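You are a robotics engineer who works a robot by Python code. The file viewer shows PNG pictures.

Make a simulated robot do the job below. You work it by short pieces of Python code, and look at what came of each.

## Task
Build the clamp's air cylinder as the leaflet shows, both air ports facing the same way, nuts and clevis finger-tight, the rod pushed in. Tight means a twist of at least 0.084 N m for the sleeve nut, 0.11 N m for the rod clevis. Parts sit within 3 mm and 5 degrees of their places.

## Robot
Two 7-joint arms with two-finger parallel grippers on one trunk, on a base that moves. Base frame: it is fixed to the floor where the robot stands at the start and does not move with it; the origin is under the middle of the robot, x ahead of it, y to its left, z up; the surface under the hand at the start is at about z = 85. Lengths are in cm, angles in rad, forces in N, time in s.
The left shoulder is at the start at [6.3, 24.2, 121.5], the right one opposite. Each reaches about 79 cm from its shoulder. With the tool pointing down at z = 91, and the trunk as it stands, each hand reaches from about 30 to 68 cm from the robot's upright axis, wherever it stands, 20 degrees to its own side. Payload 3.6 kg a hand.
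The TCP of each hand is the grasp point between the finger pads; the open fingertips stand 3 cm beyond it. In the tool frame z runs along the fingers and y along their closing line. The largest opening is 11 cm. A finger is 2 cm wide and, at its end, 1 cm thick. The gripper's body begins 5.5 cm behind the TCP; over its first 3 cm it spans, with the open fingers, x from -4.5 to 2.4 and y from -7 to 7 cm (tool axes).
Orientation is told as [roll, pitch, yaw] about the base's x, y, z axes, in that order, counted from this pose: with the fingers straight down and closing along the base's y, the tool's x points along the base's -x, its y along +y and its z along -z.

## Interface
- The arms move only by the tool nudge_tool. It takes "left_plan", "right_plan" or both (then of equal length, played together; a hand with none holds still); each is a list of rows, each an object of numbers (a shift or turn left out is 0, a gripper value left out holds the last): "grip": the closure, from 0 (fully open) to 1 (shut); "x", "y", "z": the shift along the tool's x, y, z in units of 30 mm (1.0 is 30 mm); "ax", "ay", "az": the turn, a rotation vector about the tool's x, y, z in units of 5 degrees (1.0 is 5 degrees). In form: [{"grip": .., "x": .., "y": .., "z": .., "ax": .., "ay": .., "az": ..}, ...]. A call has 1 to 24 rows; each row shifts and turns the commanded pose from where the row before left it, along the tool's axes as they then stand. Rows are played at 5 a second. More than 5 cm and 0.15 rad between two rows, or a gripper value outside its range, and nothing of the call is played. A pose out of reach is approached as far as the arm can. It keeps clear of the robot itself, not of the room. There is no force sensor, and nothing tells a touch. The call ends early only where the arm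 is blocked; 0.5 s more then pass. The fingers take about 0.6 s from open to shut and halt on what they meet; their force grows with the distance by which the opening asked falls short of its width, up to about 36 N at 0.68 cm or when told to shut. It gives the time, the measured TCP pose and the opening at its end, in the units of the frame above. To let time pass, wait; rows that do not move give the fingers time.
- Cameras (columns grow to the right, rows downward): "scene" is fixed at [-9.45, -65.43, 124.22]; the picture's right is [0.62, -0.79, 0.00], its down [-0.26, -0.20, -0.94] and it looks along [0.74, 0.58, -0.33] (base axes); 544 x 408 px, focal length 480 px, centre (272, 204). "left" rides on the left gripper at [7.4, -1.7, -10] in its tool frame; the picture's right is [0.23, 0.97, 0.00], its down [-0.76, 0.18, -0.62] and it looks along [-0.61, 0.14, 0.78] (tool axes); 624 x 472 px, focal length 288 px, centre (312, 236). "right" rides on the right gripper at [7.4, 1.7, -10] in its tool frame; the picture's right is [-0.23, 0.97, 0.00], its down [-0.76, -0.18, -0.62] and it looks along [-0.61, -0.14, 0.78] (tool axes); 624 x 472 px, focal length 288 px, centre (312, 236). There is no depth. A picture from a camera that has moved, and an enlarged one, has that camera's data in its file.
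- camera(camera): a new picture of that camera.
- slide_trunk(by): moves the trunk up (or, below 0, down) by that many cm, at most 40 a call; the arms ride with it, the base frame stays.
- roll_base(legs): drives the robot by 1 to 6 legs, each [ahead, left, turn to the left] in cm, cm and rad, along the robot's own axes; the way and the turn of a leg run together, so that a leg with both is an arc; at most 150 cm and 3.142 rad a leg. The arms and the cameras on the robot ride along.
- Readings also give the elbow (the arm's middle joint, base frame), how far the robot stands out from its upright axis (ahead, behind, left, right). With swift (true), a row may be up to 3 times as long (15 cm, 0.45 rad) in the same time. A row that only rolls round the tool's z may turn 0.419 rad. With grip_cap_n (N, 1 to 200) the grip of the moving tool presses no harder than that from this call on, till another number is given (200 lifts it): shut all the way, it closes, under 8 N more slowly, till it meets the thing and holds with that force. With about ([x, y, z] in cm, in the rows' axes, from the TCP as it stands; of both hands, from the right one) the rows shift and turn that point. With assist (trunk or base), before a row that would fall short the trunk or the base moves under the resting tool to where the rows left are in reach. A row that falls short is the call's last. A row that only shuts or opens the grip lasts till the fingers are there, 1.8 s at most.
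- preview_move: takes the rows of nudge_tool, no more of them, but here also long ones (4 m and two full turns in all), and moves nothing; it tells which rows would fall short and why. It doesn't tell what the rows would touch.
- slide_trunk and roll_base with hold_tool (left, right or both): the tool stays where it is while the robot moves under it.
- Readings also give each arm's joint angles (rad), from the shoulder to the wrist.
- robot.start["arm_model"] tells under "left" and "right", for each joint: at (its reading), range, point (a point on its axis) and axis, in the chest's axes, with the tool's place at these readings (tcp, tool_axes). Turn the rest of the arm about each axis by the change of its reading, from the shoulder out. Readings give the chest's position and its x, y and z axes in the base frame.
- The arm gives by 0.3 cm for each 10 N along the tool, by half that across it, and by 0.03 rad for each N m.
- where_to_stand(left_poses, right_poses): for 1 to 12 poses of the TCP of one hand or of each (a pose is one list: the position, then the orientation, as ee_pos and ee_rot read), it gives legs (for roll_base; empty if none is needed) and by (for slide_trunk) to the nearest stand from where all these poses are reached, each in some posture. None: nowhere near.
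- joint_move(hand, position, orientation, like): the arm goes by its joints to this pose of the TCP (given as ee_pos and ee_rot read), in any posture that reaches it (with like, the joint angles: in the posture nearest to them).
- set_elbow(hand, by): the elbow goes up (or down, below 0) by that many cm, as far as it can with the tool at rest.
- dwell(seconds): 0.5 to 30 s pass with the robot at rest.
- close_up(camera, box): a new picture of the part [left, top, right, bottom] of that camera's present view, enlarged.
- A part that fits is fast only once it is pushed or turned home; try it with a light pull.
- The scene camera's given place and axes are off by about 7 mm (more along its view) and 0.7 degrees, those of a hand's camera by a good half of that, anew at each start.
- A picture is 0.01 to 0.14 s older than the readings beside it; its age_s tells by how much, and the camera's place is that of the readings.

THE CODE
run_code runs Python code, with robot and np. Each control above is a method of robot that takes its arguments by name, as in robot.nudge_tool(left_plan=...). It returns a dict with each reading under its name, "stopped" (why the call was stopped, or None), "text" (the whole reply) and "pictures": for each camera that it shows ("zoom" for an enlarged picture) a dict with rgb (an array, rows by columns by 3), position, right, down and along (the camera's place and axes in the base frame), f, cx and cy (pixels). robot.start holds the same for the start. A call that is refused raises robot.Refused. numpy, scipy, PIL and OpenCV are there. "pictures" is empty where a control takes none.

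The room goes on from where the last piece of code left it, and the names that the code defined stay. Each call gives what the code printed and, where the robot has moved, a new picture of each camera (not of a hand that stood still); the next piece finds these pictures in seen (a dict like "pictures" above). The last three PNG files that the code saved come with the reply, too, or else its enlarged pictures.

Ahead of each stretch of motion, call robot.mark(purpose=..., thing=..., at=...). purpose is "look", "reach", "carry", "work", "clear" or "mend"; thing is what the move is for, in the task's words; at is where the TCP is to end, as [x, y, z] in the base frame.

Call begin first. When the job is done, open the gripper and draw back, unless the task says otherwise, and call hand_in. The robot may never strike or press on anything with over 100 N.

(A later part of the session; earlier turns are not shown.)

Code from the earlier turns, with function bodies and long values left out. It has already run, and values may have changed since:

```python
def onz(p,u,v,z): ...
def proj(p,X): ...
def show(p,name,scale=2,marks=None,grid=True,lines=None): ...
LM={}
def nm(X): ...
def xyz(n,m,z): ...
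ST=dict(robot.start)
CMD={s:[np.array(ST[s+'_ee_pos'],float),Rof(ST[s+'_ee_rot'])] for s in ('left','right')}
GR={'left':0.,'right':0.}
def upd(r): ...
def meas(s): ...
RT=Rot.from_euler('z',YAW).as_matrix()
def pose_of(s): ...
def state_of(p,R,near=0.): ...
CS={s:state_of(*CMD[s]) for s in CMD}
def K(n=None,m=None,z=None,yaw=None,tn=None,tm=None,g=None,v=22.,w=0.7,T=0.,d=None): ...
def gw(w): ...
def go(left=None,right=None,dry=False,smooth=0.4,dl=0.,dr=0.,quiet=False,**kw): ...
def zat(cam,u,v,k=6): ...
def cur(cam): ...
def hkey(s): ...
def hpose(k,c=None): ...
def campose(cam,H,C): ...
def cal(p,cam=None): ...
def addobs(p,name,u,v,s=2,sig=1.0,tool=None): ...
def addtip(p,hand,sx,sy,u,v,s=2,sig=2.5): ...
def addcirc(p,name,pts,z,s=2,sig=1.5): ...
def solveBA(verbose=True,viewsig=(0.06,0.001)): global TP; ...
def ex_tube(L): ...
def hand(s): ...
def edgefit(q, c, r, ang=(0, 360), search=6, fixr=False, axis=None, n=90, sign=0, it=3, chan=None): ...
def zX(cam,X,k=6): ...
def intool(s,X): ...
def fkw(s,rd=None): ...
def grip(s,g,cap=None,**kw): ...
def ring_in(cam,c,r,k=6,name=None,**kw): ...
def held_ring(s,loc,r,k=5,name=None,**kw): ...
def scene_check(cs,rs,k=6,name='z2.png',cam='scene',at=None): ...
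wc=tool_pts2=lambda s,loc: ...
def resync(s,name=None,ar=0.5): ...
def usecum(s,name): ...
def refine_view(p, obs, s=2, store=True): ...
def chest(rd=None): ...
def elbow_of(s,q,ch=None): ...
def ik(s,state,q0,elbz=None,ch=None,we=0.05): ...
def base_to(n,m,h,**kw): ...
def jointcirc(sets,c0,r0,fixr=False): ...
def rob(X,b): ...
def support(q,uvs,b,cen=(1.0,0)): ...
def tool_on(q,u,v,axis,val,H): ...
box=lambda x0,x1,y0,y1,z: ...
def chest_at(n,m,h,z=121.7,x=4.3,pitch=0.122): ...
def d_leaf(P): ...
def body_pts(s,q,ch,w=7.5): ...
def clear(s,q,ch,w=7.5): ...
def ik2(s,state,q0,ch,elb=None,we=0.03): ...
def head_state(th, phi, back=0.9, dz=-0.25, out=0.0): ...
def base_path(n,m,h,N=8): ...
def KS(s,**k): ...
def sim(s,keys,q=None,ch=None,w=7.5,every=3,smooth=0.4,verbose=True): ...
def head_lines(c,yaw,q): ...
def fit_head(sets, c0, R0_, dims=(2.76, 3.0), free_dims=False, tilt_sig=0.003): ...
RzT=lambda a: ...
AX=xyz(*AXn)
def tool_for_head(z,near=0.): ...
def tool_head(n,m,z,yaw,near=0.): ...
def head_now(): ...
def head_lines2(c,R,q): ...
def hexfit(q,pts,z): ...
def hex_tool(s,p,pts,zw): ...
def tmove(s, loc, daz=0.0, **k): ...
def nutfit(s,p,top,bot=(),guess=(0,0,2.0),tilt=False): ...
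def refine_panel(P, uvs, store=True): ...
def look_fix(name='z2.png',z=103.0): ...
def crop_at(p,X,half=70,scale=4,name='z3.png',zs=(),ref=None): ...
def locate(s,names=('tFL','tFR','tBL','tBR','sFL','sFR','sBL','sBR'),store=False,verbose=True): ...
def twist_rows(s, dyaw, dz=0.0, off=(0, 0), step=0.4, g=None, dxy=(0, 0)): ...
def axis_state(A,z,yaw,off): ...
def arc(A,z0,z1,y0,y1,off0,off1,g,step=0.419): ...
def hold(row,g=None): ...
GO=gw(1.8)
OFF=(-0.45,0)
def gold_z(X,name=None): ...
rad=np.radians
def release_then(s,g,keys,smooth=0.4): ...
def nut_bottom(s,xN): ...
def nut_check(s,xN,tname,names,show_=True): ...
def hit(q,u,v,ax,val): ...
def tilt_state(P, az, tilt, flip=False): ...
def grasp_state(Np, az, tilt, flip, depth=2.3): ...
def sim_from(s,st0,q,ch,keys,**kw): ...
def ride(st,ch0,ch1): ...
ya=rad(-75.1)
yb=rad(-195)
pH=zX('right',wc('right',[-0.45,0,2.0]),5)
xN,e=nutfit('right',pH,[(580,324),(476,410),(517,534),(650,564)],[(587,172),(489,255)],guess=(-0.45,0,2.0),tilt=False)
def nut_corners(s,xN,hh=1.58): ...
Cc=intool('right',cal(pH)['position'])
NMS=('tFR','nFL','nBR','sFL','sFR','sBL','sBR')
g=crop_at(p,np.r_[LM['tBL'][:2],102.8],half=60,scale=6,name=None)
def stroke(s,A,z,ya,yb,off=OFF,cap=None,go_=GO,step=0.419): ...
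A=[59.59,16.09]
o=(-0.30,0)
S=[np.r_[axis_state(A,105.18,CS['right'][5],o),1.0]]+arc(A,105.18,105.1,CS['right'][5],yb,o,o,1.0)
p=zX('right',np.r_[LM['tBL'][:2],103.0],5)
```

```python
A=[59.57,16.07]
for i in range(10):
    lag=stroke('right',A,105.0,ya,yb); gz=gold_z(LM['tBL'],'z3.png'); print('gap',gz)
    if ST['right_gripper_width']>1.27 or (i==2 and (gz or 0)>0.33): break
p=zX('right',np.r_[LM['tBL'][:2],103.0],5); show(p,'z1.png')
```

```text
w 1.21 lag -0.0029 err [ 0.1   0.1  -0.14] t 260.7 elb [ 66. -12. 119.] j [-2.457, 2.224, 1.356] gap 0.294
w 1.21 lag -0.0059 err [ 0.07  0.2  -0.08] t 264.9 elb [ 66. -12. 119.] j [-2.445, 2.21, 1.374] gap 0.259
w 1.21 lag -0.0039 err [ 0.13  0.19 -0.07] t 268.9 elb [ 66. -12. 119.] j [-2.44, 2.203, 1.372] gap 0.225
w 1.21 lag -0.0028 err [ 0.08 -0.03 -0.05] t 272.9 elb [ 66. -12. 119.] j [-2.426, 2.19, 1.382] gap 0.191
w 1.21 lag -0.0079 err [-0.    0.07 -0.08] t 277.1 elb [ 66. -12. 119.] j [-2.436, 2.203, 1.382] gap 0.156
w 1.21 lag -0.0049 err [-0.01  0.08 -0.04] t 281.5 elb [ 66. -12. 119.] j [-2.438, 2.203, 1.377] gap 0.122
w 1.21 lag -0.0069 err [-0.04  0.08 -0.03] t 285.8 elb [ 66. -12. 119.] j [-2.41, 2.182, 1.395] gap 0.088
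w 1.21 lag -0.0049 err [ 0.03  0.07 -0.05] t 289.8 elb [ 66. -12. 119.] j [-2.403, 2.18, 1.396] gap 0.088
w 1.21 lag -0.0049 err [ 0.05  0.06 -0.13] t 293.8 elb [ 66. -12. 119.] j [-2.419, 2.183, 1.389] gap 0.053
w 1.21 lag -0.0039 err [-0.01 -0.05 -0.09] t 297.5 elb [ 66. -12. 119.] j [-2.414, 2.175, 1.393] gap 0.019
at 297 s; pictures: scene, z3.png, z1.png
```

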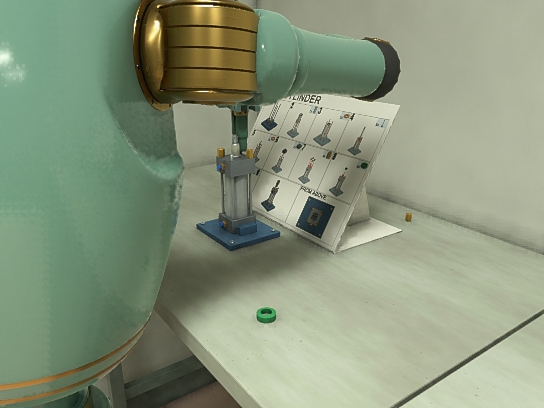

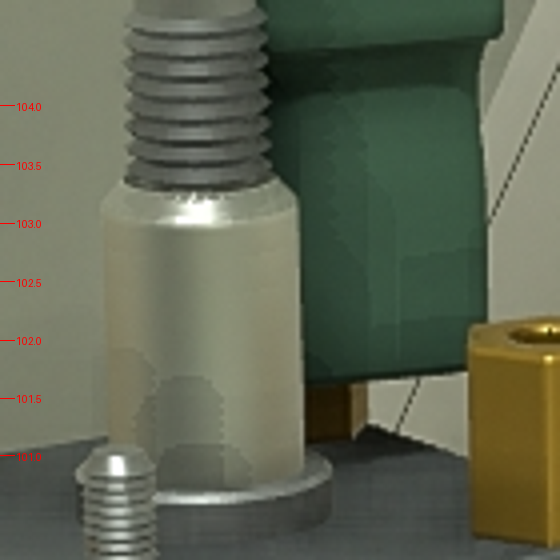

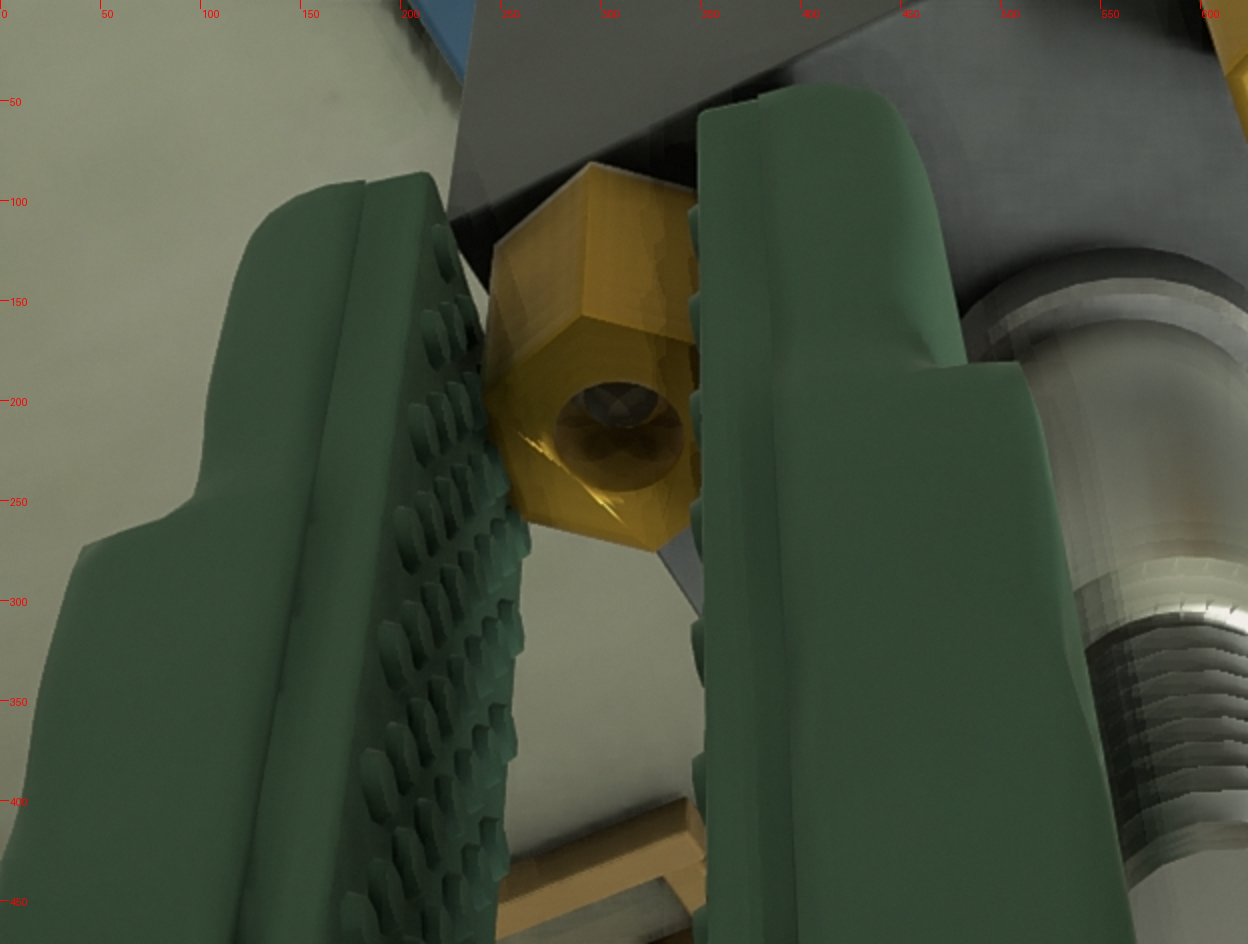

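```python
lag=stroke('right',A,105.0,ya,yb); gz=gold_z(LM['tBL'],'z3.png'); print('gap',gz)
pH=zX('right',np.r_[LM['tBL'][:2],103.0],5); show(pH,'z1.png')
```

```text
w 1.21 lag -0.0039 err [-0.07 -0.04 -0.11] t 301.3 elb [ 66. -12. 119.] j [-2.407, 2.173, 1.401] gap -0.015
at 301 s; pictures: scene, z3.png, z1.png
```

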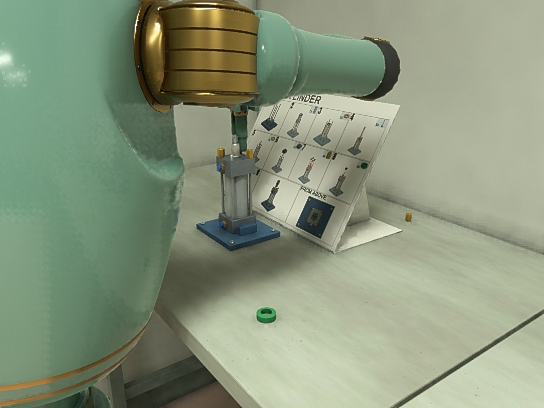

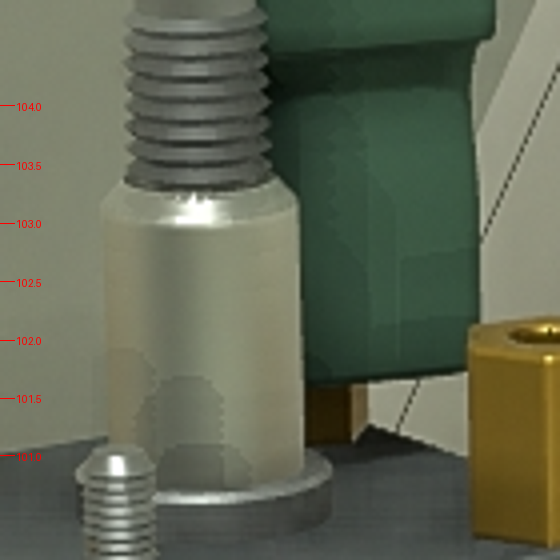

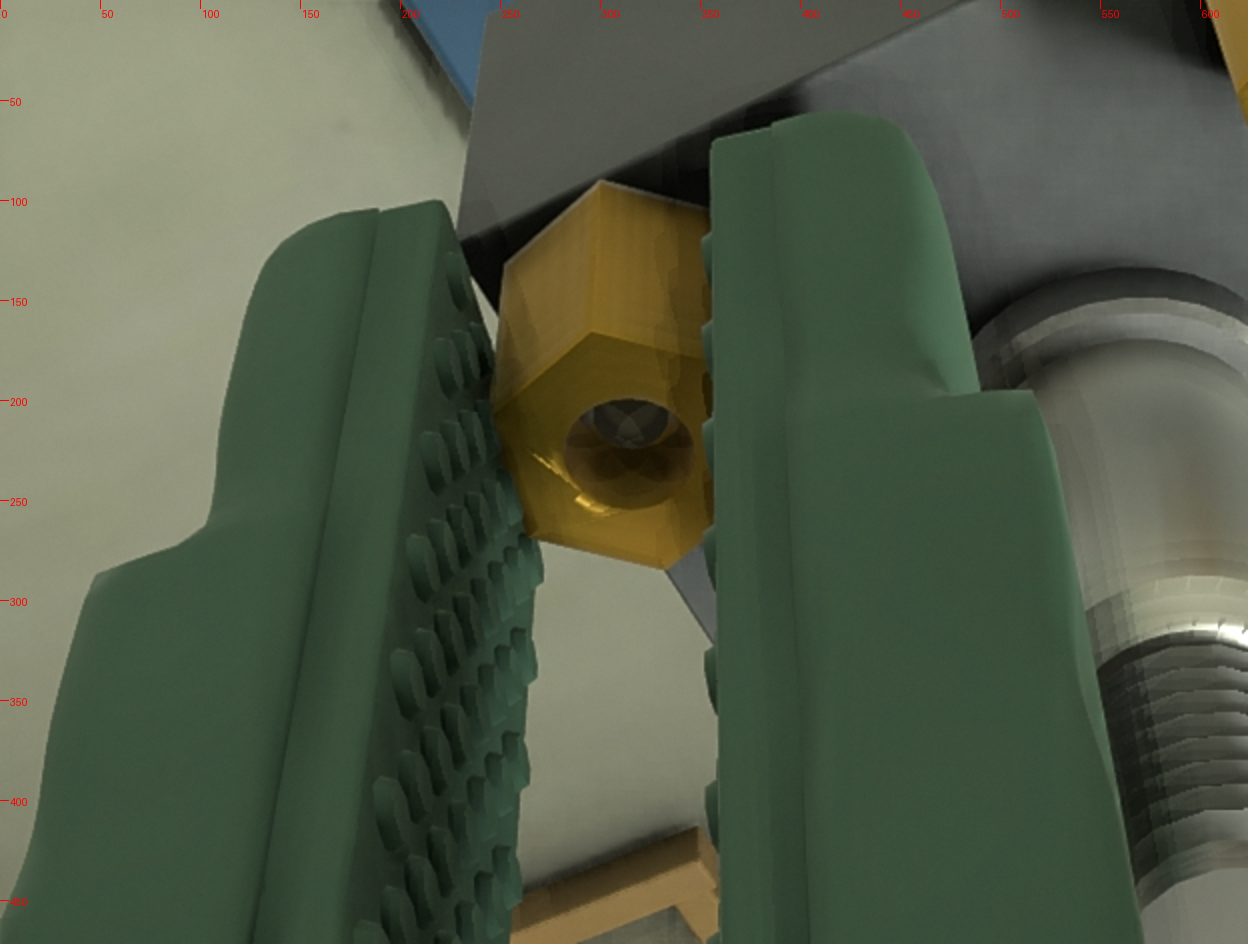

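```python
ym=rad(-135)
lag=stroke('right',A,105.0,ya,ym); print()
if ST['right_gripper_width']<1.28:
    go(right=np.array(arc(A,105.0,105.0,ym,yb,OFF,OFF,1.0)))
print(gold_z(LM['tBL'],'z3.png'))
pH=zX('right',np.r_[LM['tBL'][:2],103.0],5); show(pH,'z1.png')
```

```text
w 1.34 lag 0.0051 err [-0.05 -0.12 -0.2 ] t 304.7 elb [ 66. -12. 122.] j [-2.229, 2.004, 0.445] 
-0.015
at 305 s; pictures: scene, right, z3.png, z1.png
```

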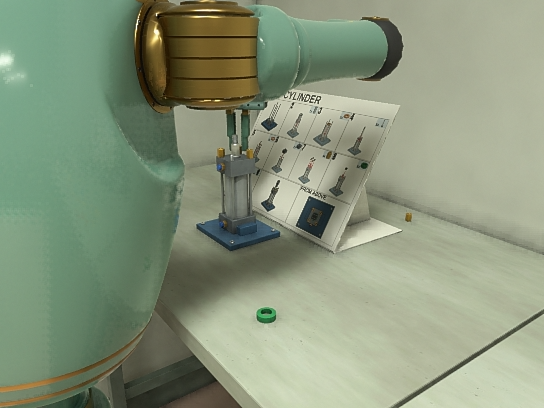

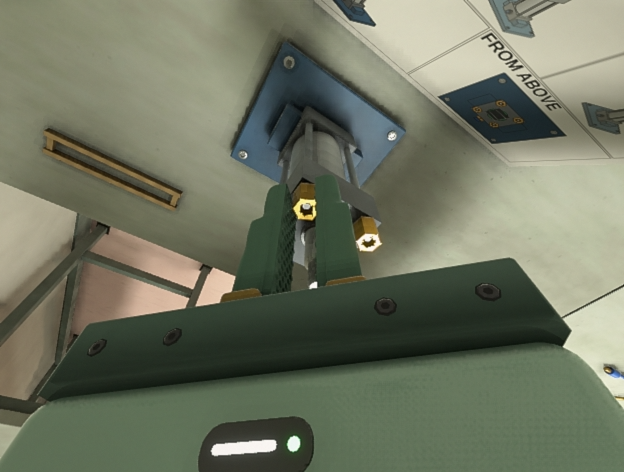

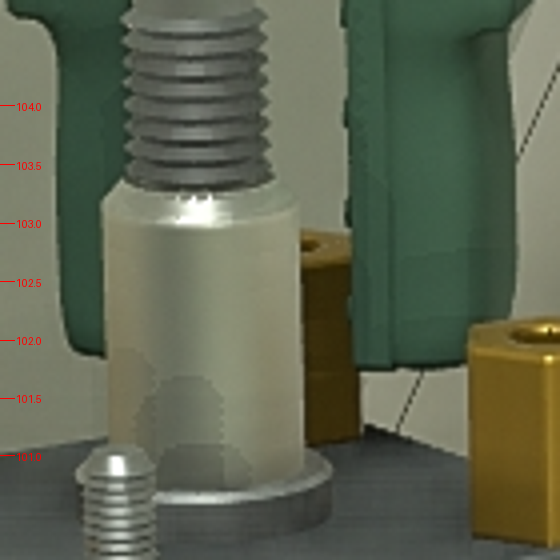

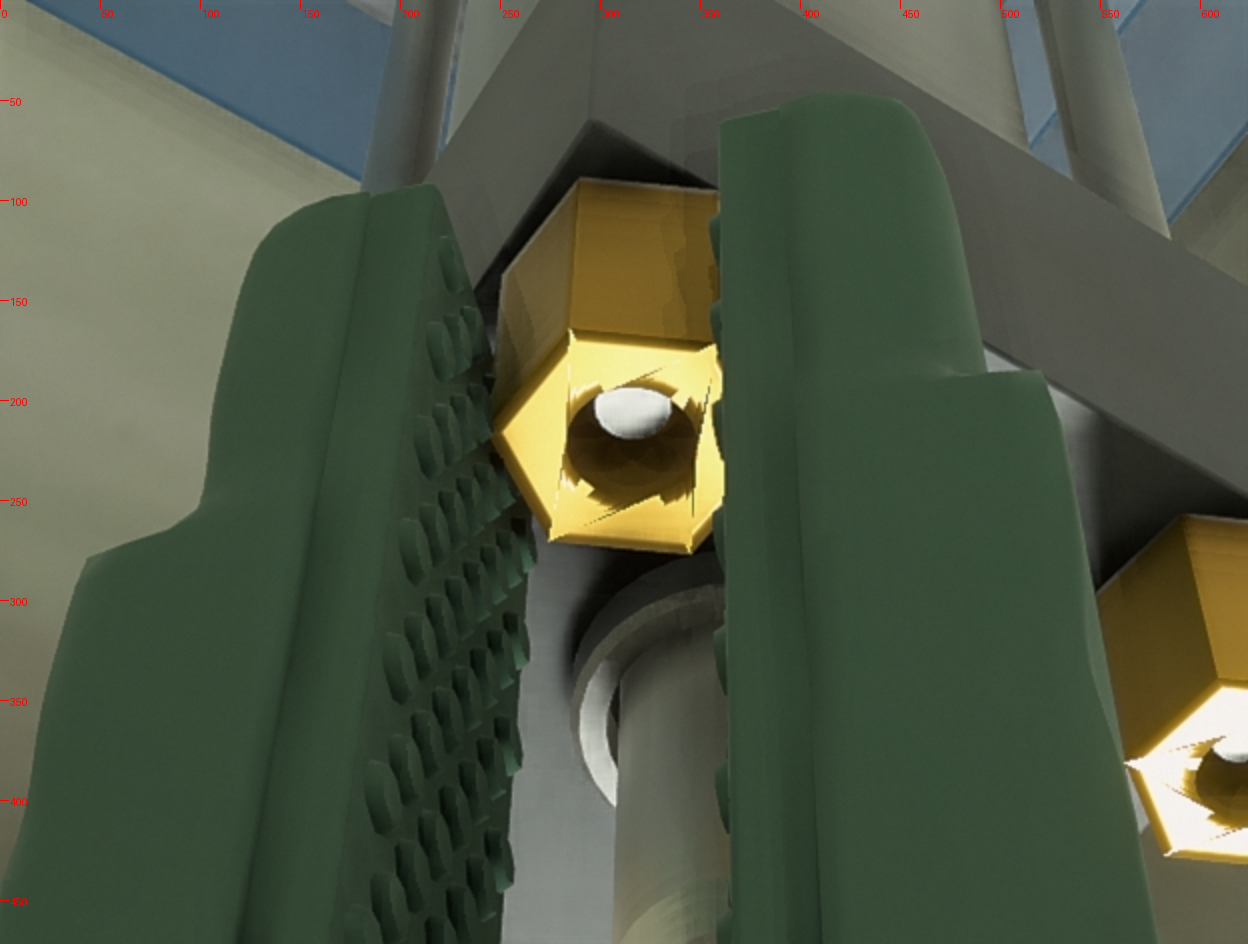

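```python
TILT=0.55; GP=np.array([0.35,0,2.5])
def lean_state(Ptop,az,tilt=TILT,gp=GP,below=0.45):
    st=tilt_state([0,0,0],az,tilt); R=RT.T@pose_of(st)[1]; st[:3]=np.array(Ptop)+[0,0,-below]-R@gp; return st
def KSt(st,**k): return K(st[0],st[1],st[2],yaw=st[5],tn=st[3],tm=st[4],**k)
NAp=np.array([91.83,-2.43,86.62])
gA=lean_state(NAp,rad(-270)); zt=(RT.T@pose_of(gA)[1])[:,2]; pre=gA.copy(); pre[:3]-=5*zt; print(gA,pre)
kNA=[K(z=110.5,v=14),K(63,-2,111,yaw=rad(-175),g=gw(3.0),w=0.72),K(76,-19,103,yaw=rad(-235),tn=0.2,w=0.72),K(87.5,-16,97,yaw=gA[5],tn=gA[3],tm=gA[4],w=0.72),KSt(pre,v=14)]
q,st=sim_from('right',CS['right'],np.array(ST['right_joint angles']),chest(),kNA+[KSt(gA,v=10)],w=3.0,every=3)
print('back')
AFR=np.array([55.50,12.02]); azP=rad(-300)
hv=lean_state(np.r_[AFR,102.42+1.6+0.5],azP); up=hv.copy(); up[:3]+=[-0.8,-1.5,2.0]
kb=[KSt(pre,v=14),K(87.5,-16,97),K(76,-19,102),K(58,-5,107.5,yaw=hv[5],tn=hv[3],tm=hv[4]),KSt(up,v=16),KSt(hv,v=8)]
q,st=sim_from('right',st,q,chest(),kb,w=1.3,every=3)
print('upright')
v0=axis_state(AFR,108.5,rad(-195),(0.45,0)); v1=axis_state(AFR,105,rad(-75),(0.45,0))
q,st=sim_from('right',st,q,chest(),[K(d=[-0.5,-1,3.5]),KSt(v0),K(yaw=rad(-75)),KSt(v1)],w=2,every=4)
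go(right=release_then('right',gw(2.0),kNA),dry=True)
```

```text
[91.83  -3.438 88.484  0.55   0.    -4.712] [91.83  -6.052 92.747  0.55   0.    -4.712]
[ 59.9  16.4 105.7] 0.0 [ 1.7   0.63 -1.5   1.8  -2.22  2.02  0.44] [ 66.3 -11.7 122.5] {'leaf': (12.5, 'fing'), 'back': (29.1, 'upper'), 'side': (45.7, 'cam')}
[ 60.5  12.6 110.6] 0.0 [ 1.79  0.74 -1.45  1.89 -2.18  2.14  0.51] [ 66.6 -15.3 124.9] {'leaf': (14.7, 'fing'), 'back': (28.7, 'upper'), 'side': (50.2, 'body')}
[ 62.5   1.3 110.9] 0.0 [ 1.77  1.11 -1.39  2.15 -2.18  2.2   0.78] [ 65.3 -26.9 123.9] {'leaf': (13.8, 'cam'), 'back': (27.6, 'cam'), 'side': (61.4, 'body')}
[ 66.7  -6.8 108.7] 0.0 [ 1.69  1.44 -1.37  2.17 -2.15  2.07  0.98] [ 60.9 -35.8 122.6] {'leaf': (9.2, 'fing'), 'back': (24.1, 'cam'), 'side': (69.9, 'body')}
[ 71.9 -13.7 105.5] 0.0 [ 1.63  1.65 -1.44  2.04 -2.05  1.83  1.17] [ 56.6 -40.7 122.4] {'leaf': (6.2, 'fing'), 'back': (20.8, 'cam'), 'side': (77.2, 'body')}
[ 77.5 -18.5 102.2] 0.0 [ 1.61  1.7  -1.55  1.77 -1.87  1.6   1.34] [ 55.4 -41.7 122.2] {'leaf': (9.2, 'body'), 'back': (16.6, 'body'), 'side': (81.3, 'upper')}
[ 84.5 -16.8  98.6] 0.0 [ 1.55  1.53 -1.63  1.38 -1.5   1.35  1.47] [ 59.2 -38.  121.3] {'leaf': (9.8, 'body'), 'back': (9.8, 'body'), 'side': (81.3, 'upper')}
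[ 89.3 -11.9  95.3] 0.0 [ 1.46  1.28 -1.63  1.04 -1.28  1.28  1.47] [ 63.2 -31.8 119.2] {'leaf': (9.4, 'body'), 'back': (5.4, 'body'), 'side': (78.1, 'fing')}
[91.8 -5.6 91.8] 0.0 [ 1.4   1.02 -1.62  0.74 -1.24  1.27  1.42] [ 65.6 -24.4 116.5] {'leaf': (7.9, 'fore'), 'back': (2.9, 'body'), 'side': (71.8, 'fing')}
[91.8 -3.4 88.5] 0.0 [ 1.33  0.9  -1.6   0.59 -1.2   1.25  1.36] [ 65.7 -21.1 114.3] {'leaf': (6.0, 'fore'), 'back': (2.8, 'body'), 'side': (69.6, 'fing')}
worst {'leaf': (5.8, 'fing'), 'back': (2.8, 'body'), 'side': (45.7, 'cam'), 'table': (6.5, 'cam'), 'ftab': (0.4, 'fing')}
back
[91.8 -3.8 89.1] 0.0 [ 1.34  0.92 -1.6   0.62 -1.2   1.25  1.38] [ 65.7 -21.7 114.7] {'leaf': (6.4, 'fore'), 'back': (2.8, 'body'), 'side': (70.0, 'fing')}
[ 90.1 -10.1  94.5] 0.0 [ 1.44  1.21 -1.62  0.97 -1.28  1.28  1.47] [ 64.  -29.9 118.5] {'leaf': (9.1, 'body'), 'back': (4.6, 'body'), 'side': (76.3, 'fing')}
[ 82.4 -17.3  99.2] 0.0 [ 1.49  1.62 -1.6   1.47 -1.38  1.28  1.6 ] [ 57.3 -40.1 121.7] {'leaf': (10.3, 'body'), 'back': (12.2, 'body'), 'side': (81.3, 'upper')}
[ 71.9 -15.8 103.3] 0.0 [ 1.51  1.91 -1.52  2.05 -1.55  1.18  2.11] [ 50.  -45.3 123.5] {'leaf': (8.0, 'fing'), 'back': (22.9, 'body'), 'side': (81.3, 'upper')}
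[ 62.2  -8.3 106.2] 1.06 [ 2.97  2.18 -2.47  2.51 -2.47  2.07  2.57] [ 51.2 -39.2 105.8] {'leaf': (10.6, 'fing'), 'back': (32.1, 'body'), 'side': (74.0, 'fing')}
[ 56.7  -0.  107.8] 7.92 [ 2.96  1.89 -2.57  2.51 -2.19  1.71  3.  ] [ 55.4 -40.2 113.5] {'leaf': (12.8, 'fing'), 'back': (33.1, 'body'), 'side': (69.9, 'fing')}
[ 54.6   8.5 108.1] 14.68 [ 2.91  1.83 -2.57  2.51 -2.07  1.52  3.  ] [ 55.7 -40.4 115.1] {'leaf': (14.1, 'fing'), 'back': (33.8, 'body'), 'side': (67.9, 'fing')}
[ 55.   11.1 106.4] 16.6 [ 2.83  1.83 -2.57  2.51 -2.07  1.41  3.  ] [ 55.3 -40.8 115.2] {'leaf': (13.4, 'fing'), 'back': (33.9, 'body'), 'side': (67.4, 'fing')}
worst {'leaf': (6.4, 'fore'), 'back': (2.8, 'body'), 'side': (67.4, 'fing'), 'table': (7.1, 'cam'), 'ftab': (1.0, 'fing')}
upright
[ 54.8  10.9 107.4] 16.36 [ 2.86  1.82 -2.57  2.51 -2.06  1.44  3.  ] [ 55.6 -40.6 115.4] {'leaf': (13.5, 'fing'), 'back': (33.9, 'body'), 'side': (67.3, 'fing')}
[ 54.6  10.6 109.6] 0.0 [ 1.26  0.75 -0.9   2.42 -2.84  2.4   2.91] [ 65.6 -17.1 113.5] {'leaf': (14.3, 'upper'), 'back': (29.7, 'upper'), 'side': (55.3, 'body')}
[ 54.8  11.2 109.2] 0.0 [ 1.4   0.74 -1.03  2.29 -2.65  2.35  2.43] [ 66.3 -16.  116.3] {'leaf': (14.5, 'upper'), 'back': (29.1, 'upper'), 'side': (53.6, 'body')}
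[ 54.9  11.7 108.8] 0.0 [ 1.52  0.71 -1.17  2.16 -2.47  2.31  1.91] [ 66.5 -14.6 118.8] {'leaf': (14.8, 'upper'), 'back': (28.8, 'upper'), 'side': (51.6, 'body')}
[ 55.1  12.1 108.5] 0.0 [ 1.61  0.69 -1.3   2.06 -2.33  2.26  1.39] [ 66.5 -13.6 120.9] {'leaf': (15.3, 'upper'), 'back': (28.8, 'upper'), 'side': (50.7, 'body')}
[ 55.1  12.1 108.5] 0.0 [ 1.68  0.7  -1.37  2.06 -2.24  2.17  0.89] [ 66.6 -13.9 122.3] {'leaf': (16.1, 'upper'), 'back': (28.7, 'upper'), 'side': (50.5, 'body')}
[ 55.1  12.1 108.5] 0.0 [ 1.74  0.71 -1.45  2.06 -2.17  2.09  0.39] [ 66.6 -14.1 123.7] {'leaf': (17.0, 'upper'), 'back': (28.8, 'upper'), 'side': (48.8, 'cam')}
[ 55.1  12.1 108.5] 0.0 [ 1.8   0.71 -1.51  2.06 -2.11  2.02 -0.13] [ 66.5 -14.3 125. ] {'leaf': (17.8, 'upper'), 'back': (28.8, 'upper'), 'side': (46.7, 'cam')}
[ 55.6  11.6 105. ] 0.0 [ 1.76  0.74 -1.58  2.08 -2.13  1.92 -0.39] [ 66.7 -15.2 123.7] {'leaf': (16.0, 'fing'), 'back': (28.7, 'upper'), 'side': (47.0, 'cam')}
worst {'leaf': (13.5, 'fing'), 'back': (28.7, 'upper'), 'side': (46.5, 'cam'), 'table': (21.5, 'upper'), 'ftab': (17.0, 'fing')}
rows 27 every row is in reach
at 305 s; pictures: scene
```

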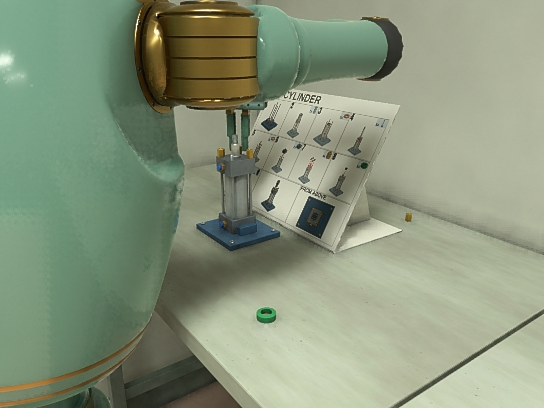

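```python
TILT=0.46; GP=np.array([-0.25,0,2.5]); azA=rad(-270)
gA=lean_state(NAp,azA,TILT,GP,0.25); zt=(RT.T@pose_of(gA)[1])[:,2]; pre=gA.copy(); pre[:3]-=4.5*zt; print(gA,pre)
kNA=[K(z=110.5,v=14),K(63,-2,111,yaw=rad(-178),g=gw(3.0),w=0.72),K(76,-19,103,yaw=rad(-238),tn=0.2,w=0.72),K(87.5,-16,97,yaw=gA[5],tn=gA[3],tm=gA[4],w=0.72,v=24),KSt(pre,v=16)]
q,st=sim_from('right',CS['right'],np.array(ST['right_joint angles']),chest(),kNA+[KSt(gA,v=10)],w=3.0,every=4)
print('back')
hv=lean_state(np.r_[AFR,102.42+1.6+0.5],azA,TILT,GP,0.25); up=hv.copy(); up[:3]+=[0,-1.5,1.8]; print(hv)
kb=[KSt(pre,v=14),K(87.5,-16,97),K(76,-18,102),K(64,-3,108.5),KSt(up,v=16),KSt(hv,v=8)]
q,st=sim_from('right',st,q,chest(),kb,w=1.3,every=3)
print(len(release_then('right',gw(2.0),kNA)))
```

```text
[91.83  -3.764 88.499  0.46   0.    -4.712] [91.83  -5.762 92.531  0.46   0.    -4.712]
[ 59.9  16.4 105.7] 0.0 [ 1.7   0.63 -1.5   1.8  -2.22  2.02  0.44] [ 66.3 -11.7 122.5] {'leaf': (12.5, 'fing'), 'back': (29.1, 'upper'), 'side': (45.7, 'cam')}
[ 61.1   9.3 110.7] 0.0 [ 1.78  0.85 -1.43  1.98 -2.18  2.16  0.62] [ 66.7 -18.6 124.5] {'leaf': (14.5, 'fing'), 'back': (28.6, 'upper'), 'side': (53.3, 'body')}
[ 64.4  -3.8 110.1] 0.0 [ 1.73  1.31 -1.36  2.19 -2.18  2.17  0.94] [ 63.  -32.4 123.1] {'leaf': (12.1, 'cam'), 'back': (26.1, 'cam'), 'side': (66.8, 'body')}
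[ 71.3 -12.9 105.9] 0.0 [ 1.62  1.63 -1.42  2.06 -2.06  1.85  1.2 ] [ 57.  -40.3 122.4] {'leaf': (6.1, 'fing'), 'back': (21.4, 'cam'), 'side': (76.4, 'body')}
[ 79.6 -18.1 101.1] 0.0 [ 1.59  1.65 -1.56  1.67 -1.81  1.54  1.44] [ 56.6 -40.7 122. ] {'leaf': (8.6, 'body'), 'back': (14.6, 'body'), 'side': (81.3, 'upper')}
[ 88.7 -13.2  95.8] 0.0 [ 1.47  1.31 -1.6   1.1  -1.44  1.34  1.55] [ 62.8 -32.7 119.6] {'leaf': (9.5, 'body'), 'back': (6.0, 'body'), 'side': (79.6, 'fing')}
[91.8 -4.6 90.3] 0.0 [ 1.38  0.95 -1.58  0.69 -1.38  1.29  1.48] [ 65.8 -22.5 115.7] {'leaf': (5.8, 'fore'), 'back': (2.8, 'body'), 'side': (71.0, 'fing')}
[91.8 -3.8 88.5] 0.0 [ 1.34  0.89 -1.57  0.61 -1.36  1.28  1.45] [ 65.7 -20.8 114.6] {'leaf': (5.1, 'fore'), 'back': (2.8, 'body'), 'side': (70.1, 'fing')}
worst {'leaf': (5.1, 'fore'), 'back': (2.8, 'body'), 'side': (45.7, 'cam'), 'table': (7.4, 'body'), 'ftab': (0.4, 'fing')}
back
[ 55.5    10.686 106.399   0.46    0.     -4.712]
[91.8 -4.1 89.2] 0.0 [ 1.35  0.92 -1.57  0.65 -1.36  1.28  1.46] [ 65.8 -21.5 115. ] {'leaf': (5.5, 'fore'), 'back': (2.8, 'body'), 'side': (70.5, 'fing')}
[ 89.6 -11.   94.8] 0.0 [ 1.45  1.23 -1.59  1.03 -1.44  1.32  1.55] [ 63.8 -30.5 118.8] {'leaf': (8.7, 'body'), 'back': (5.0, 'body'), 'side': (77.3, 'fing')}
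[ 80.9 -17.1  99.9] 0.0 [ 1.5   1.64 -1.56  1.58 -1.53  1.33  1.73] [ 56.7 -40.6 121.9] {'leaf': (9.5, 'body'), 'back': (13.7, 'body'), 'side': (81.3, 'upper')}
[ 71.4 -12.3 104.5] 0.0 [ 1.54  1.78 -1.46  2.05 -1.67  1.35  2.12] [ 53.3 -43.3 122.9] {'leaf': (5.2, 'fing'), 'back': (23.2, 'body'), 'side': (78.7, 'fing')}
[ 63.9  -2.8 108.2] 0.0 [ 1.61  1.59 -1.37  2.32 -1.84  1.42  2.62] [ 57.9 -39.4 122.4] {'leaf': (11.0, 'fing'), 'back': (30.7, 'body'), 'side': (69.2, 'fing')}
[ 58.3   5.2 108.3] 0.0 [ 1.54  1.27 -1.27  2.41 -2.05  1.51  3.  ] [ 63.6 -31.4 121.1] {'leaf': (15.9, 'fing'), 'back': (31.8, 'upper'), 'side': (61.2, 'fing')}
[ 55.5  10.4 106.7] 0.0 [ 1.18  0.95 -0.92  2.37 -2.4   1.83  3.  ] [ 65.1 -23.4 113.8] {'leaf': (17.4, 'fing'), 'back': (30.2, 'upper'), 'side': (56.0, 'fing')}
[ 55.5  10.7 106.4] 0.0 [ 1.17  0.94 -0.93  2.37 -2.41  1.83  3.  ] [ 65.1 -23.2 113.5] {'leaf': (17.2, 'fing'), 'back': (30.3, 'upper'), 'side': (55.7, 'fing')}
worst {'leaf': (5.2, 'fing'), 'back': (2.8, 'body'), 'side': (55.7, 'fing'), 'table': (8.0, 'body'), 'ftab': (1.0, 'fing')}
26
at 305 s; pictures: none, as the robot has not moved
```

```python
def lean_state(Ptop,az,tilt,gp,below):
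    st=tilt_state([0,0,0],az,tilt); st[5]=az-np.pi; R=RT.T@pose_of(st)[1]; st[:3]=np.array(Ptop)+[0,0,-below]-R@gp; return st
TILT=0.46; GP=np.array([0.15,0,2.5]); azA=rad(90)
gA=lean_state(NAp,azA,TILT,GP,0.29); zt=(RT.T@pose_of(gA)[1])[:,2]; pre=gA.copy(); pre[:3]-=4.5*zt; print(gA,pre)
kNA=[K(z=110.5,v=14),K(63,-2,111,yaw=rad(-120),g=gw(3.0)),K(75,-19.5,103,yaw=rad(-100),tn=0.25),K(87.5,-16.5,97,yaw=gA[5],tn=gA[3],tm=gA[4]),KSt(pre,v=16)]
q,st=sim_from('right',CS['right'],np.array(ST['right_joint angles']),chest(),kNA+[KSt(gA,v=10)],w=3.0,every=3); qA,stA=q,st
for azp in (80,70):
    print('back',azp)
    hv=lean_state(np.r_[AFR,102.42+1.6+0.5],rad(azp),TILT,GP,0.29); up=hv.copy(); up[:3]+=[-0.2,-1.5,1.8]; print(hv)
    kb=[KSt(pre,v=14),K(87.5,-16.5,97),K(76,-18,102),K(65,-3,108.5),KSt(up,v=16),KSt(hv,v=8)]
    q,st=sim_from('right',stA,qA,chest(),kb,w=1.3,every=4)
```

```text
[91.83  -3.674 88.504  0.46  -0.    -1.571] [91.83  -5.672 92.536  0.46  -0.    -1.571]
[ 59.9  16.4 105.7] 0.0 [ 1.7   0.63 -1.5   1.8  -2.22  2.02  0.44] [ 66.3 -11.7 122.5] {'leaf': (12.5, 'fing'), 'back': (29.1, 'upper'), 'side': (45.7, 'cam')}
[ 60.6  12.1 110.6] 0.0 [ 1.81  0.76 -1.48  1.91 -2.15  2.11  0.31] [ 66.6 -15.9 125.3] {'leaf': (14.4, 'fing'), 'back': (28.7, 'upper'), 'side': (49.7, 'cam')}
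[ 63.   -0.7 110.7] 0.0 [ 1.87  1.19 -1.51  2.17 -2.11  2.13 -0.04] [ 64.4 -29.3 124.8] {'leaf': (12.4, 'fing'), 'back': (29.4, 'cam'), 'side': (61.4, 'cam')}
[ 69.2 -11.1 106.8] 0.0 [ 1.82  1.61 -1.57  2.13 -2.07  1.89 -0.58] [ 57.5 -39.8 122.3] {'leaf': (6.9, 'fing'), 'back': (24.3, 'cam'), 'side': (72.3, 'cam')}
[ 77.  -18.7 102.1] 0.0 [ 1.78  1.73 -1.7   1.79 -1.86  1.59 -1.14] [ 54.6 -42.3 121.5] {'leaf': (7.6, 'cam'), 'back': (17.3, 'body'), 'side': (81.2, 'cam')}
[ 87.3 -15.6  96.9] 0.0 [ 1.63  1.4  -1.78  1.2  -1.42  1.33 -1.58] [ 61.5 -34.9 121. ] {'leaf': (7.8, 'cam'), 'back': (7.3, 'body'), 'side': (79.8, 'cam')}
[91.  -7.7 93.3] 0.0 [ 1.52  1.1  -1.76  0.88 -1.3   1.27 -1.62] [ 65.3 -26.5 118.7] {'leaf': (7.8, 'body'), 'back': (3.6, 'body'), 'side': (72.1, 'cam')}
[91.8 -3.9 89. ] 0.0 [ 1.41  0.91 -1.72  0.64 -1.23  1.25 -1.69] [ 66.  -21.  115.6] {'leaf': (5.2, 'fore'), 'back': (2.8, 'body'), 'side': (68.3, 'cam')}
[91.8 -3.7 88.5] 0.0 [ 1.4   0.89 -1.72  0.61 -1.22  1.24 -1.7 ] [ 65.9 -20.6 115.3] {'leaf': (4.9, 'fore'), 'back': (2.8, 'body'), 'side': (68.1, 'cam')}
worst {'leaf': (4.9, 'fore'), 'back': (2.8, 'body'), 'side': (45.7, 'cam'), 'table': (6.2, 'body'), 'ftab': (0.4, 'fing')}
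back 80
[ 55.284  10.795 106.404   0.453  -0.08   -1.745]
[91.8 -4.  89.1] 0.0 [ 1.41  0.91 -1.73  0.64 -1.23  1.25 -1.69] [ 66.  -21.2 115.7] {'leaf': (5.3, 'fore'), 'back': (2.8, 'body'), 'side': (68.4, 'cam')}
[ 88.3 -14.   96. ] 0.0 [ 1.59  1.34 -1.76  1.13 -1.38  1.31 -1.6 ] [ 62.5 -33.3 120.5] {'leaf': (7.6, 'cam'), 'back': (6.3, 'body'), 'side': (78.4, 'cam')}
[ 75.3 -16.4 102.5] 0.0 [ 1.67  1.78 -1.64  1.86 -1.64  1.38 -1.25] [ 53.2 -43.4 121.9] {'leaf': (8.3, 'fing'), 'back': (19.3, 'body'), 'side': (80.8, 'cam')}
[ 65.8  -4.1 107.9] 0.0 [ 1.75  1.62 -1.53  2.27 -1.82  1.43 -0.62] [ 57.2 -40.1 122.3] {'leaf': (9.3, 'fing'), 'back': (28.9, 'body'), 'side': (68.5, 'cam')}
[ 57.9   5.8 108.3] 0.0 [ 1.76  1.24 -1.51  2.44 -2.1   1.46  0.09] [ 64.  -30.5 123.1] {'leaf': (16.2, 'fing'), 'back': (31.4, 'upper'), 'side': (58.8, 'cam')}
[ 55.3  10.8 106.4] 0.0 [ 1.72  1.01 -1.54  2.4  -2.27  1.49  0.34] [ 66.2 -23.7 122.6] {'leaf': (17.4, 'fing'), 'back': (29.1, 'upper'), 'side': (53.9, 'cam')}
worst {'leaf': (5.0, 'fing'), 'back': (2.8, 'body'), 'side': (53.9, 'cam'), 'table': (6.8, 'body'), 'ftab': (1.0, 'fing')}
back 70
[ 55.074  10.851 106.404   0.432  -0.157  -1.92 ]
[91.8 -4.  89.1] 0.0 [ 1.41  0.91 -1.73  0.64 -1.23  1.25 -1.69] [ 66.  -21.2 115.7] {'leaf': (5.3, 'fore'), 'back': (2.8, 'body'), 'side': (68.4, 'cam')}
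[ 88.3 -14.1  96.1] 0.0 [ 1.59  1.34 -1.76  1.13 -1.38  1.31 -1.6 ] [ 62.5 -33.3 120.5] {'leaf': (7.6, 'cam'), 'back': (6.3, 'body'), 'side': (78.5, 'cam')}
[ 75.2 -16.4 102.5] 0.0 [ 1.67  1.79 -1.64  1.86 -1.64  1.38 -1.25] [ 53.2 -43.4 121.9] {'leaf': (8.2, 'fing'), 'back': (19.4, 'body'), 'side': (80.8, 'cam')}
[ 65.7  -4.  107.9] 0.0 [ 1.75  1.62 -1.52  2.27 -1.82  1.43 -0.6 ] [ 57.3 -40.  122.3] {'leaf': (9.4, 'fing'), 'back': (28.9, 'body'), 'side': (68.4, 'cam')}
[ 57.7   5.9 108.3] 0.0 [ 1.76  1.22 -1.51  2.46 -2.18  1.52  0.25] [ 64.3 -29.8 123.2] {'leaf': (16.3, 'fing'), 'back': (31.0, 'upper'), 'side': (58.9, 'cam')}
[ 55.1  10.9 106.4] 0.0 [ 1.72  0.97 -1.55  2.43 -2.38  1.59  0.54] [ 66.4 -22.3 122.8] {'leaf': (17.5, 'fing'), 'back': (28.9, 'upper'), 'side': (54.2, 'cam')}
worst {'leaf': (5.0, 'fing'), 'back': (2.8, 'body'), 'side': (54.2, 'cam'), 'table': (6.8, 'body'), 'ftab': (1.0, 'fing')}
at 305 s; pictures: none, as the robot has not moved
```

```python
robot.mark(purpose='reach',thing='sleeve nut',at=list(xyz(*gA[:3])))
go(right=release_then('right',gw(2.0),kNA))
pN=zX('right',xyz(*NAp),6); show(pN,'z1.png')
p2=look_fix('z2.png',101.0)
```

```text
>> ["right joints allow a turn about the tool's z of: [4.712, -1.396]"]
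right nm [91.612 -5.912 92.54 ] err [-0.218 -0.24   0.004] roterr [-0.001  0.003 -0.002] yawT -1.574 w 2.96 q [1.511, 1.011, -1.792, 0.773, -1.251, 1.269, -1.649] elb [ 65.9 -24.1 118.3]
t 309.8 stopped None chest [ 18.018  -0.705 122.41 ]
at 310 s; pictures: scene, right, z1.png, z2.png
```

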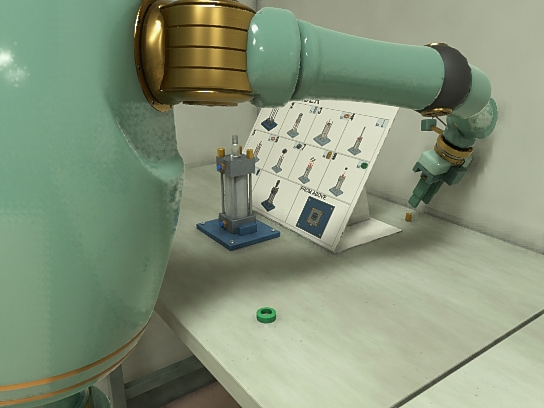

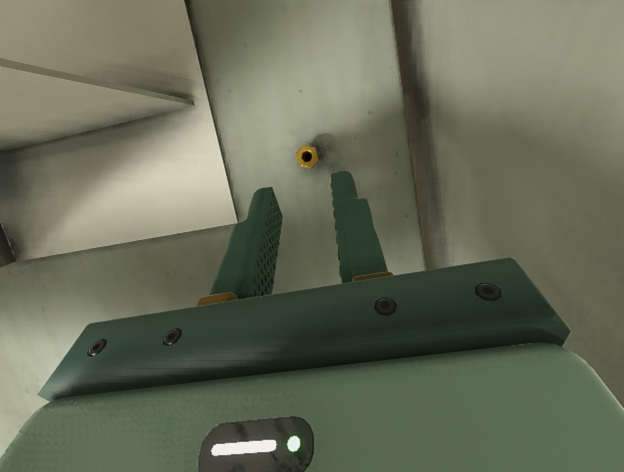

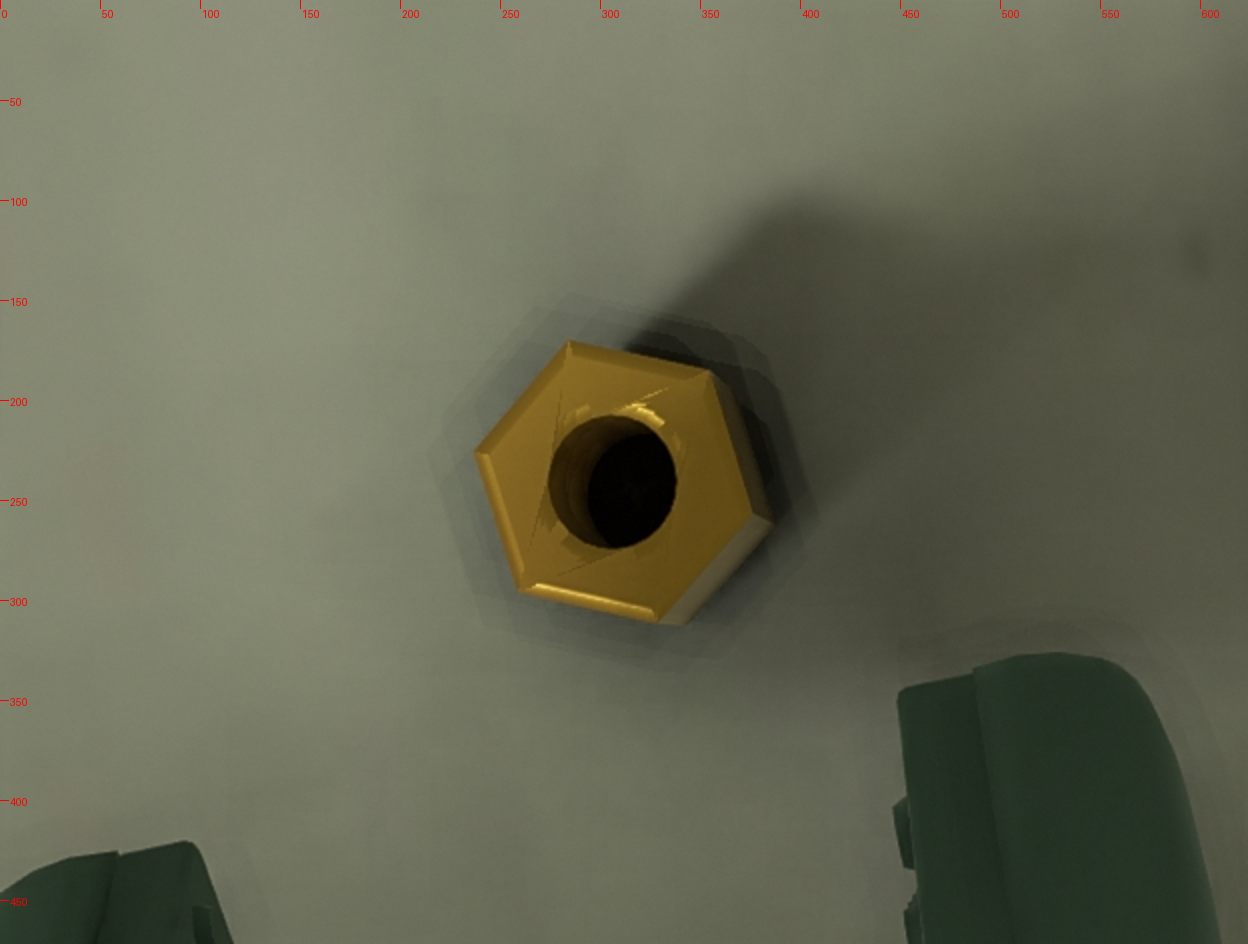

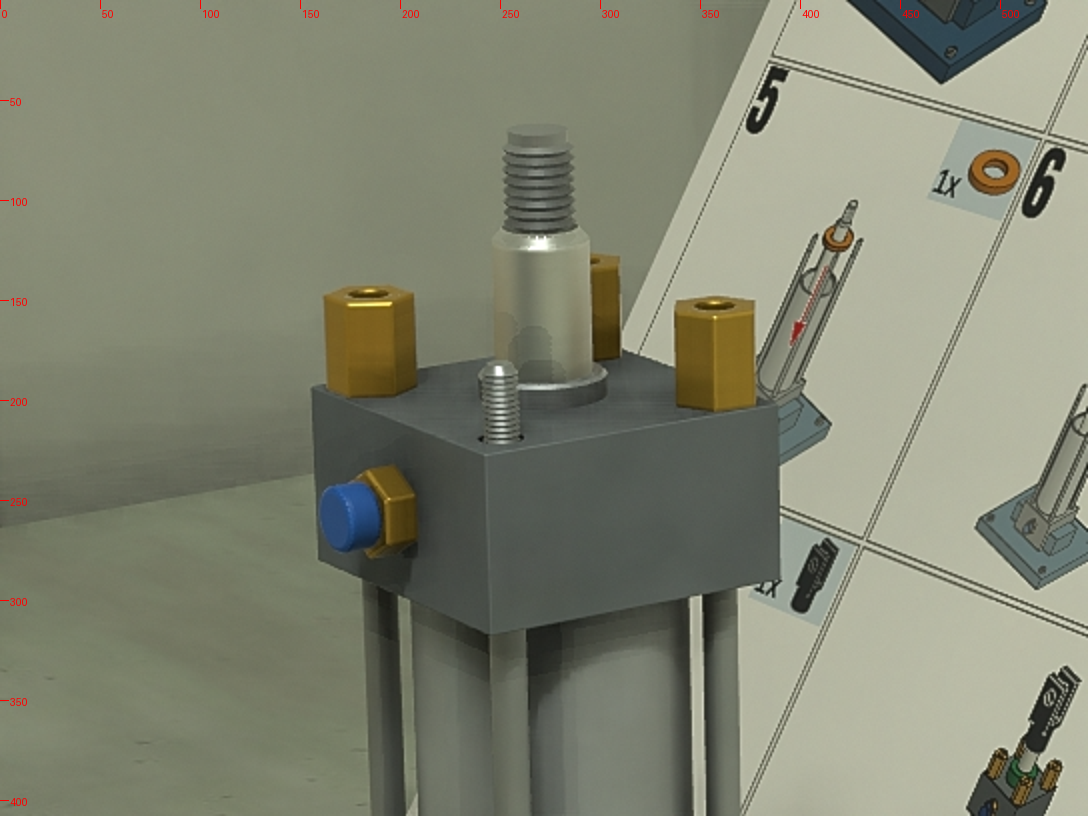

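```python
def hex_world(p,pts,zw):
    q=cal(p); X=np.array([nm(onz(q,u/2,v/2,zw)) for u,v in pts]); c=X.mean(0); a=np.arctan2(X[:,1]-c[1],X[:,0]-c[0])
    return c,np.linalg.norm((X-c)[:,:2],axis=1).mean(),np.angle(np.exp(6j*a).sum())/6
c,r_,a_=hex_world(pN,[(569,339),(710,371),(755,514),(661,624),(519,590),(474,451)],86.62); print(c,r_,np.degrees(a_)+120, nm(hand('right')[0]-CMD['right'][0]))
azA=min(a_+rad(120),rad(93))
gA=lean_state(c+[0.08,0.08,0],azA,TILT,GP,0.27); print(gA,np.degrees(azA))
q,st=sim_from('right',CS['right'],np.array(ST['right_joint angles']),chest(),[KSt(gA,v=8)],w=3.0,every=9)
go(right=[KSt(gA,v=8,g=gw(2.6))])
pN=zX('right',xyz(*c),5); show(pN,'z1.png')
p=zX('scene',xyz(*c)+[0,0,1],6); show(p,'z2.png'); NAp=c
```

```text
[91.768 -2.469 86.62 ] 0.7497576646606902 95.8705587499205 [-0.219 -0.309 -0.024]
[91.913 -3.632 88.524  0.459  0.024 -1.518] 93.0
[91.8 -5.5 92.2] 0.0 [ 1.5   0.99 -1.79  0.74 -1.24  1.27 -1.67] [ 65.9 -23.4 117.9] {'leaf': (6.4, 'fore'), 'back': (2.8, 'body'), 'side': (69.9, 'cam')}
[91.9 -3.6 88.5] 0.0 [ 1.4   0.84 -1.75  0.5  -1.18  1.31 -1.83] [ 65.9 -19.  115.1] {'leaf': (4.5, 'fore'), 'back': (2.4, 'body'), 'side': (67.9, 'cam')}
worst {'leaf': (4.5, 'fore'), 'back': (2.4, 'body'), 'side': (67.9, 'cam'), 'table': (6.2, 'body'), 'ftab': (0.4, 'fing')}
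>> ["right joints allow a turn about the tool's z of: [4.887, -1.222]"]
right nm [91.87  -3.832 88.42 ] err [-0.043 -0.2   -0.104] roterr [ 0.002  0.004 -0.009] yawT -1.53 w 2.62 q [1.395, 0.841, -1.751, 0.511, -1.183, 1.307, -1.82] elb [ 65.8 -19.4 115.1]
t 311.0 stopped None chest [ 18.015  -0.696 122.41 ]
at 311 s; pictures: scene, right, z1.png, z2.png
```

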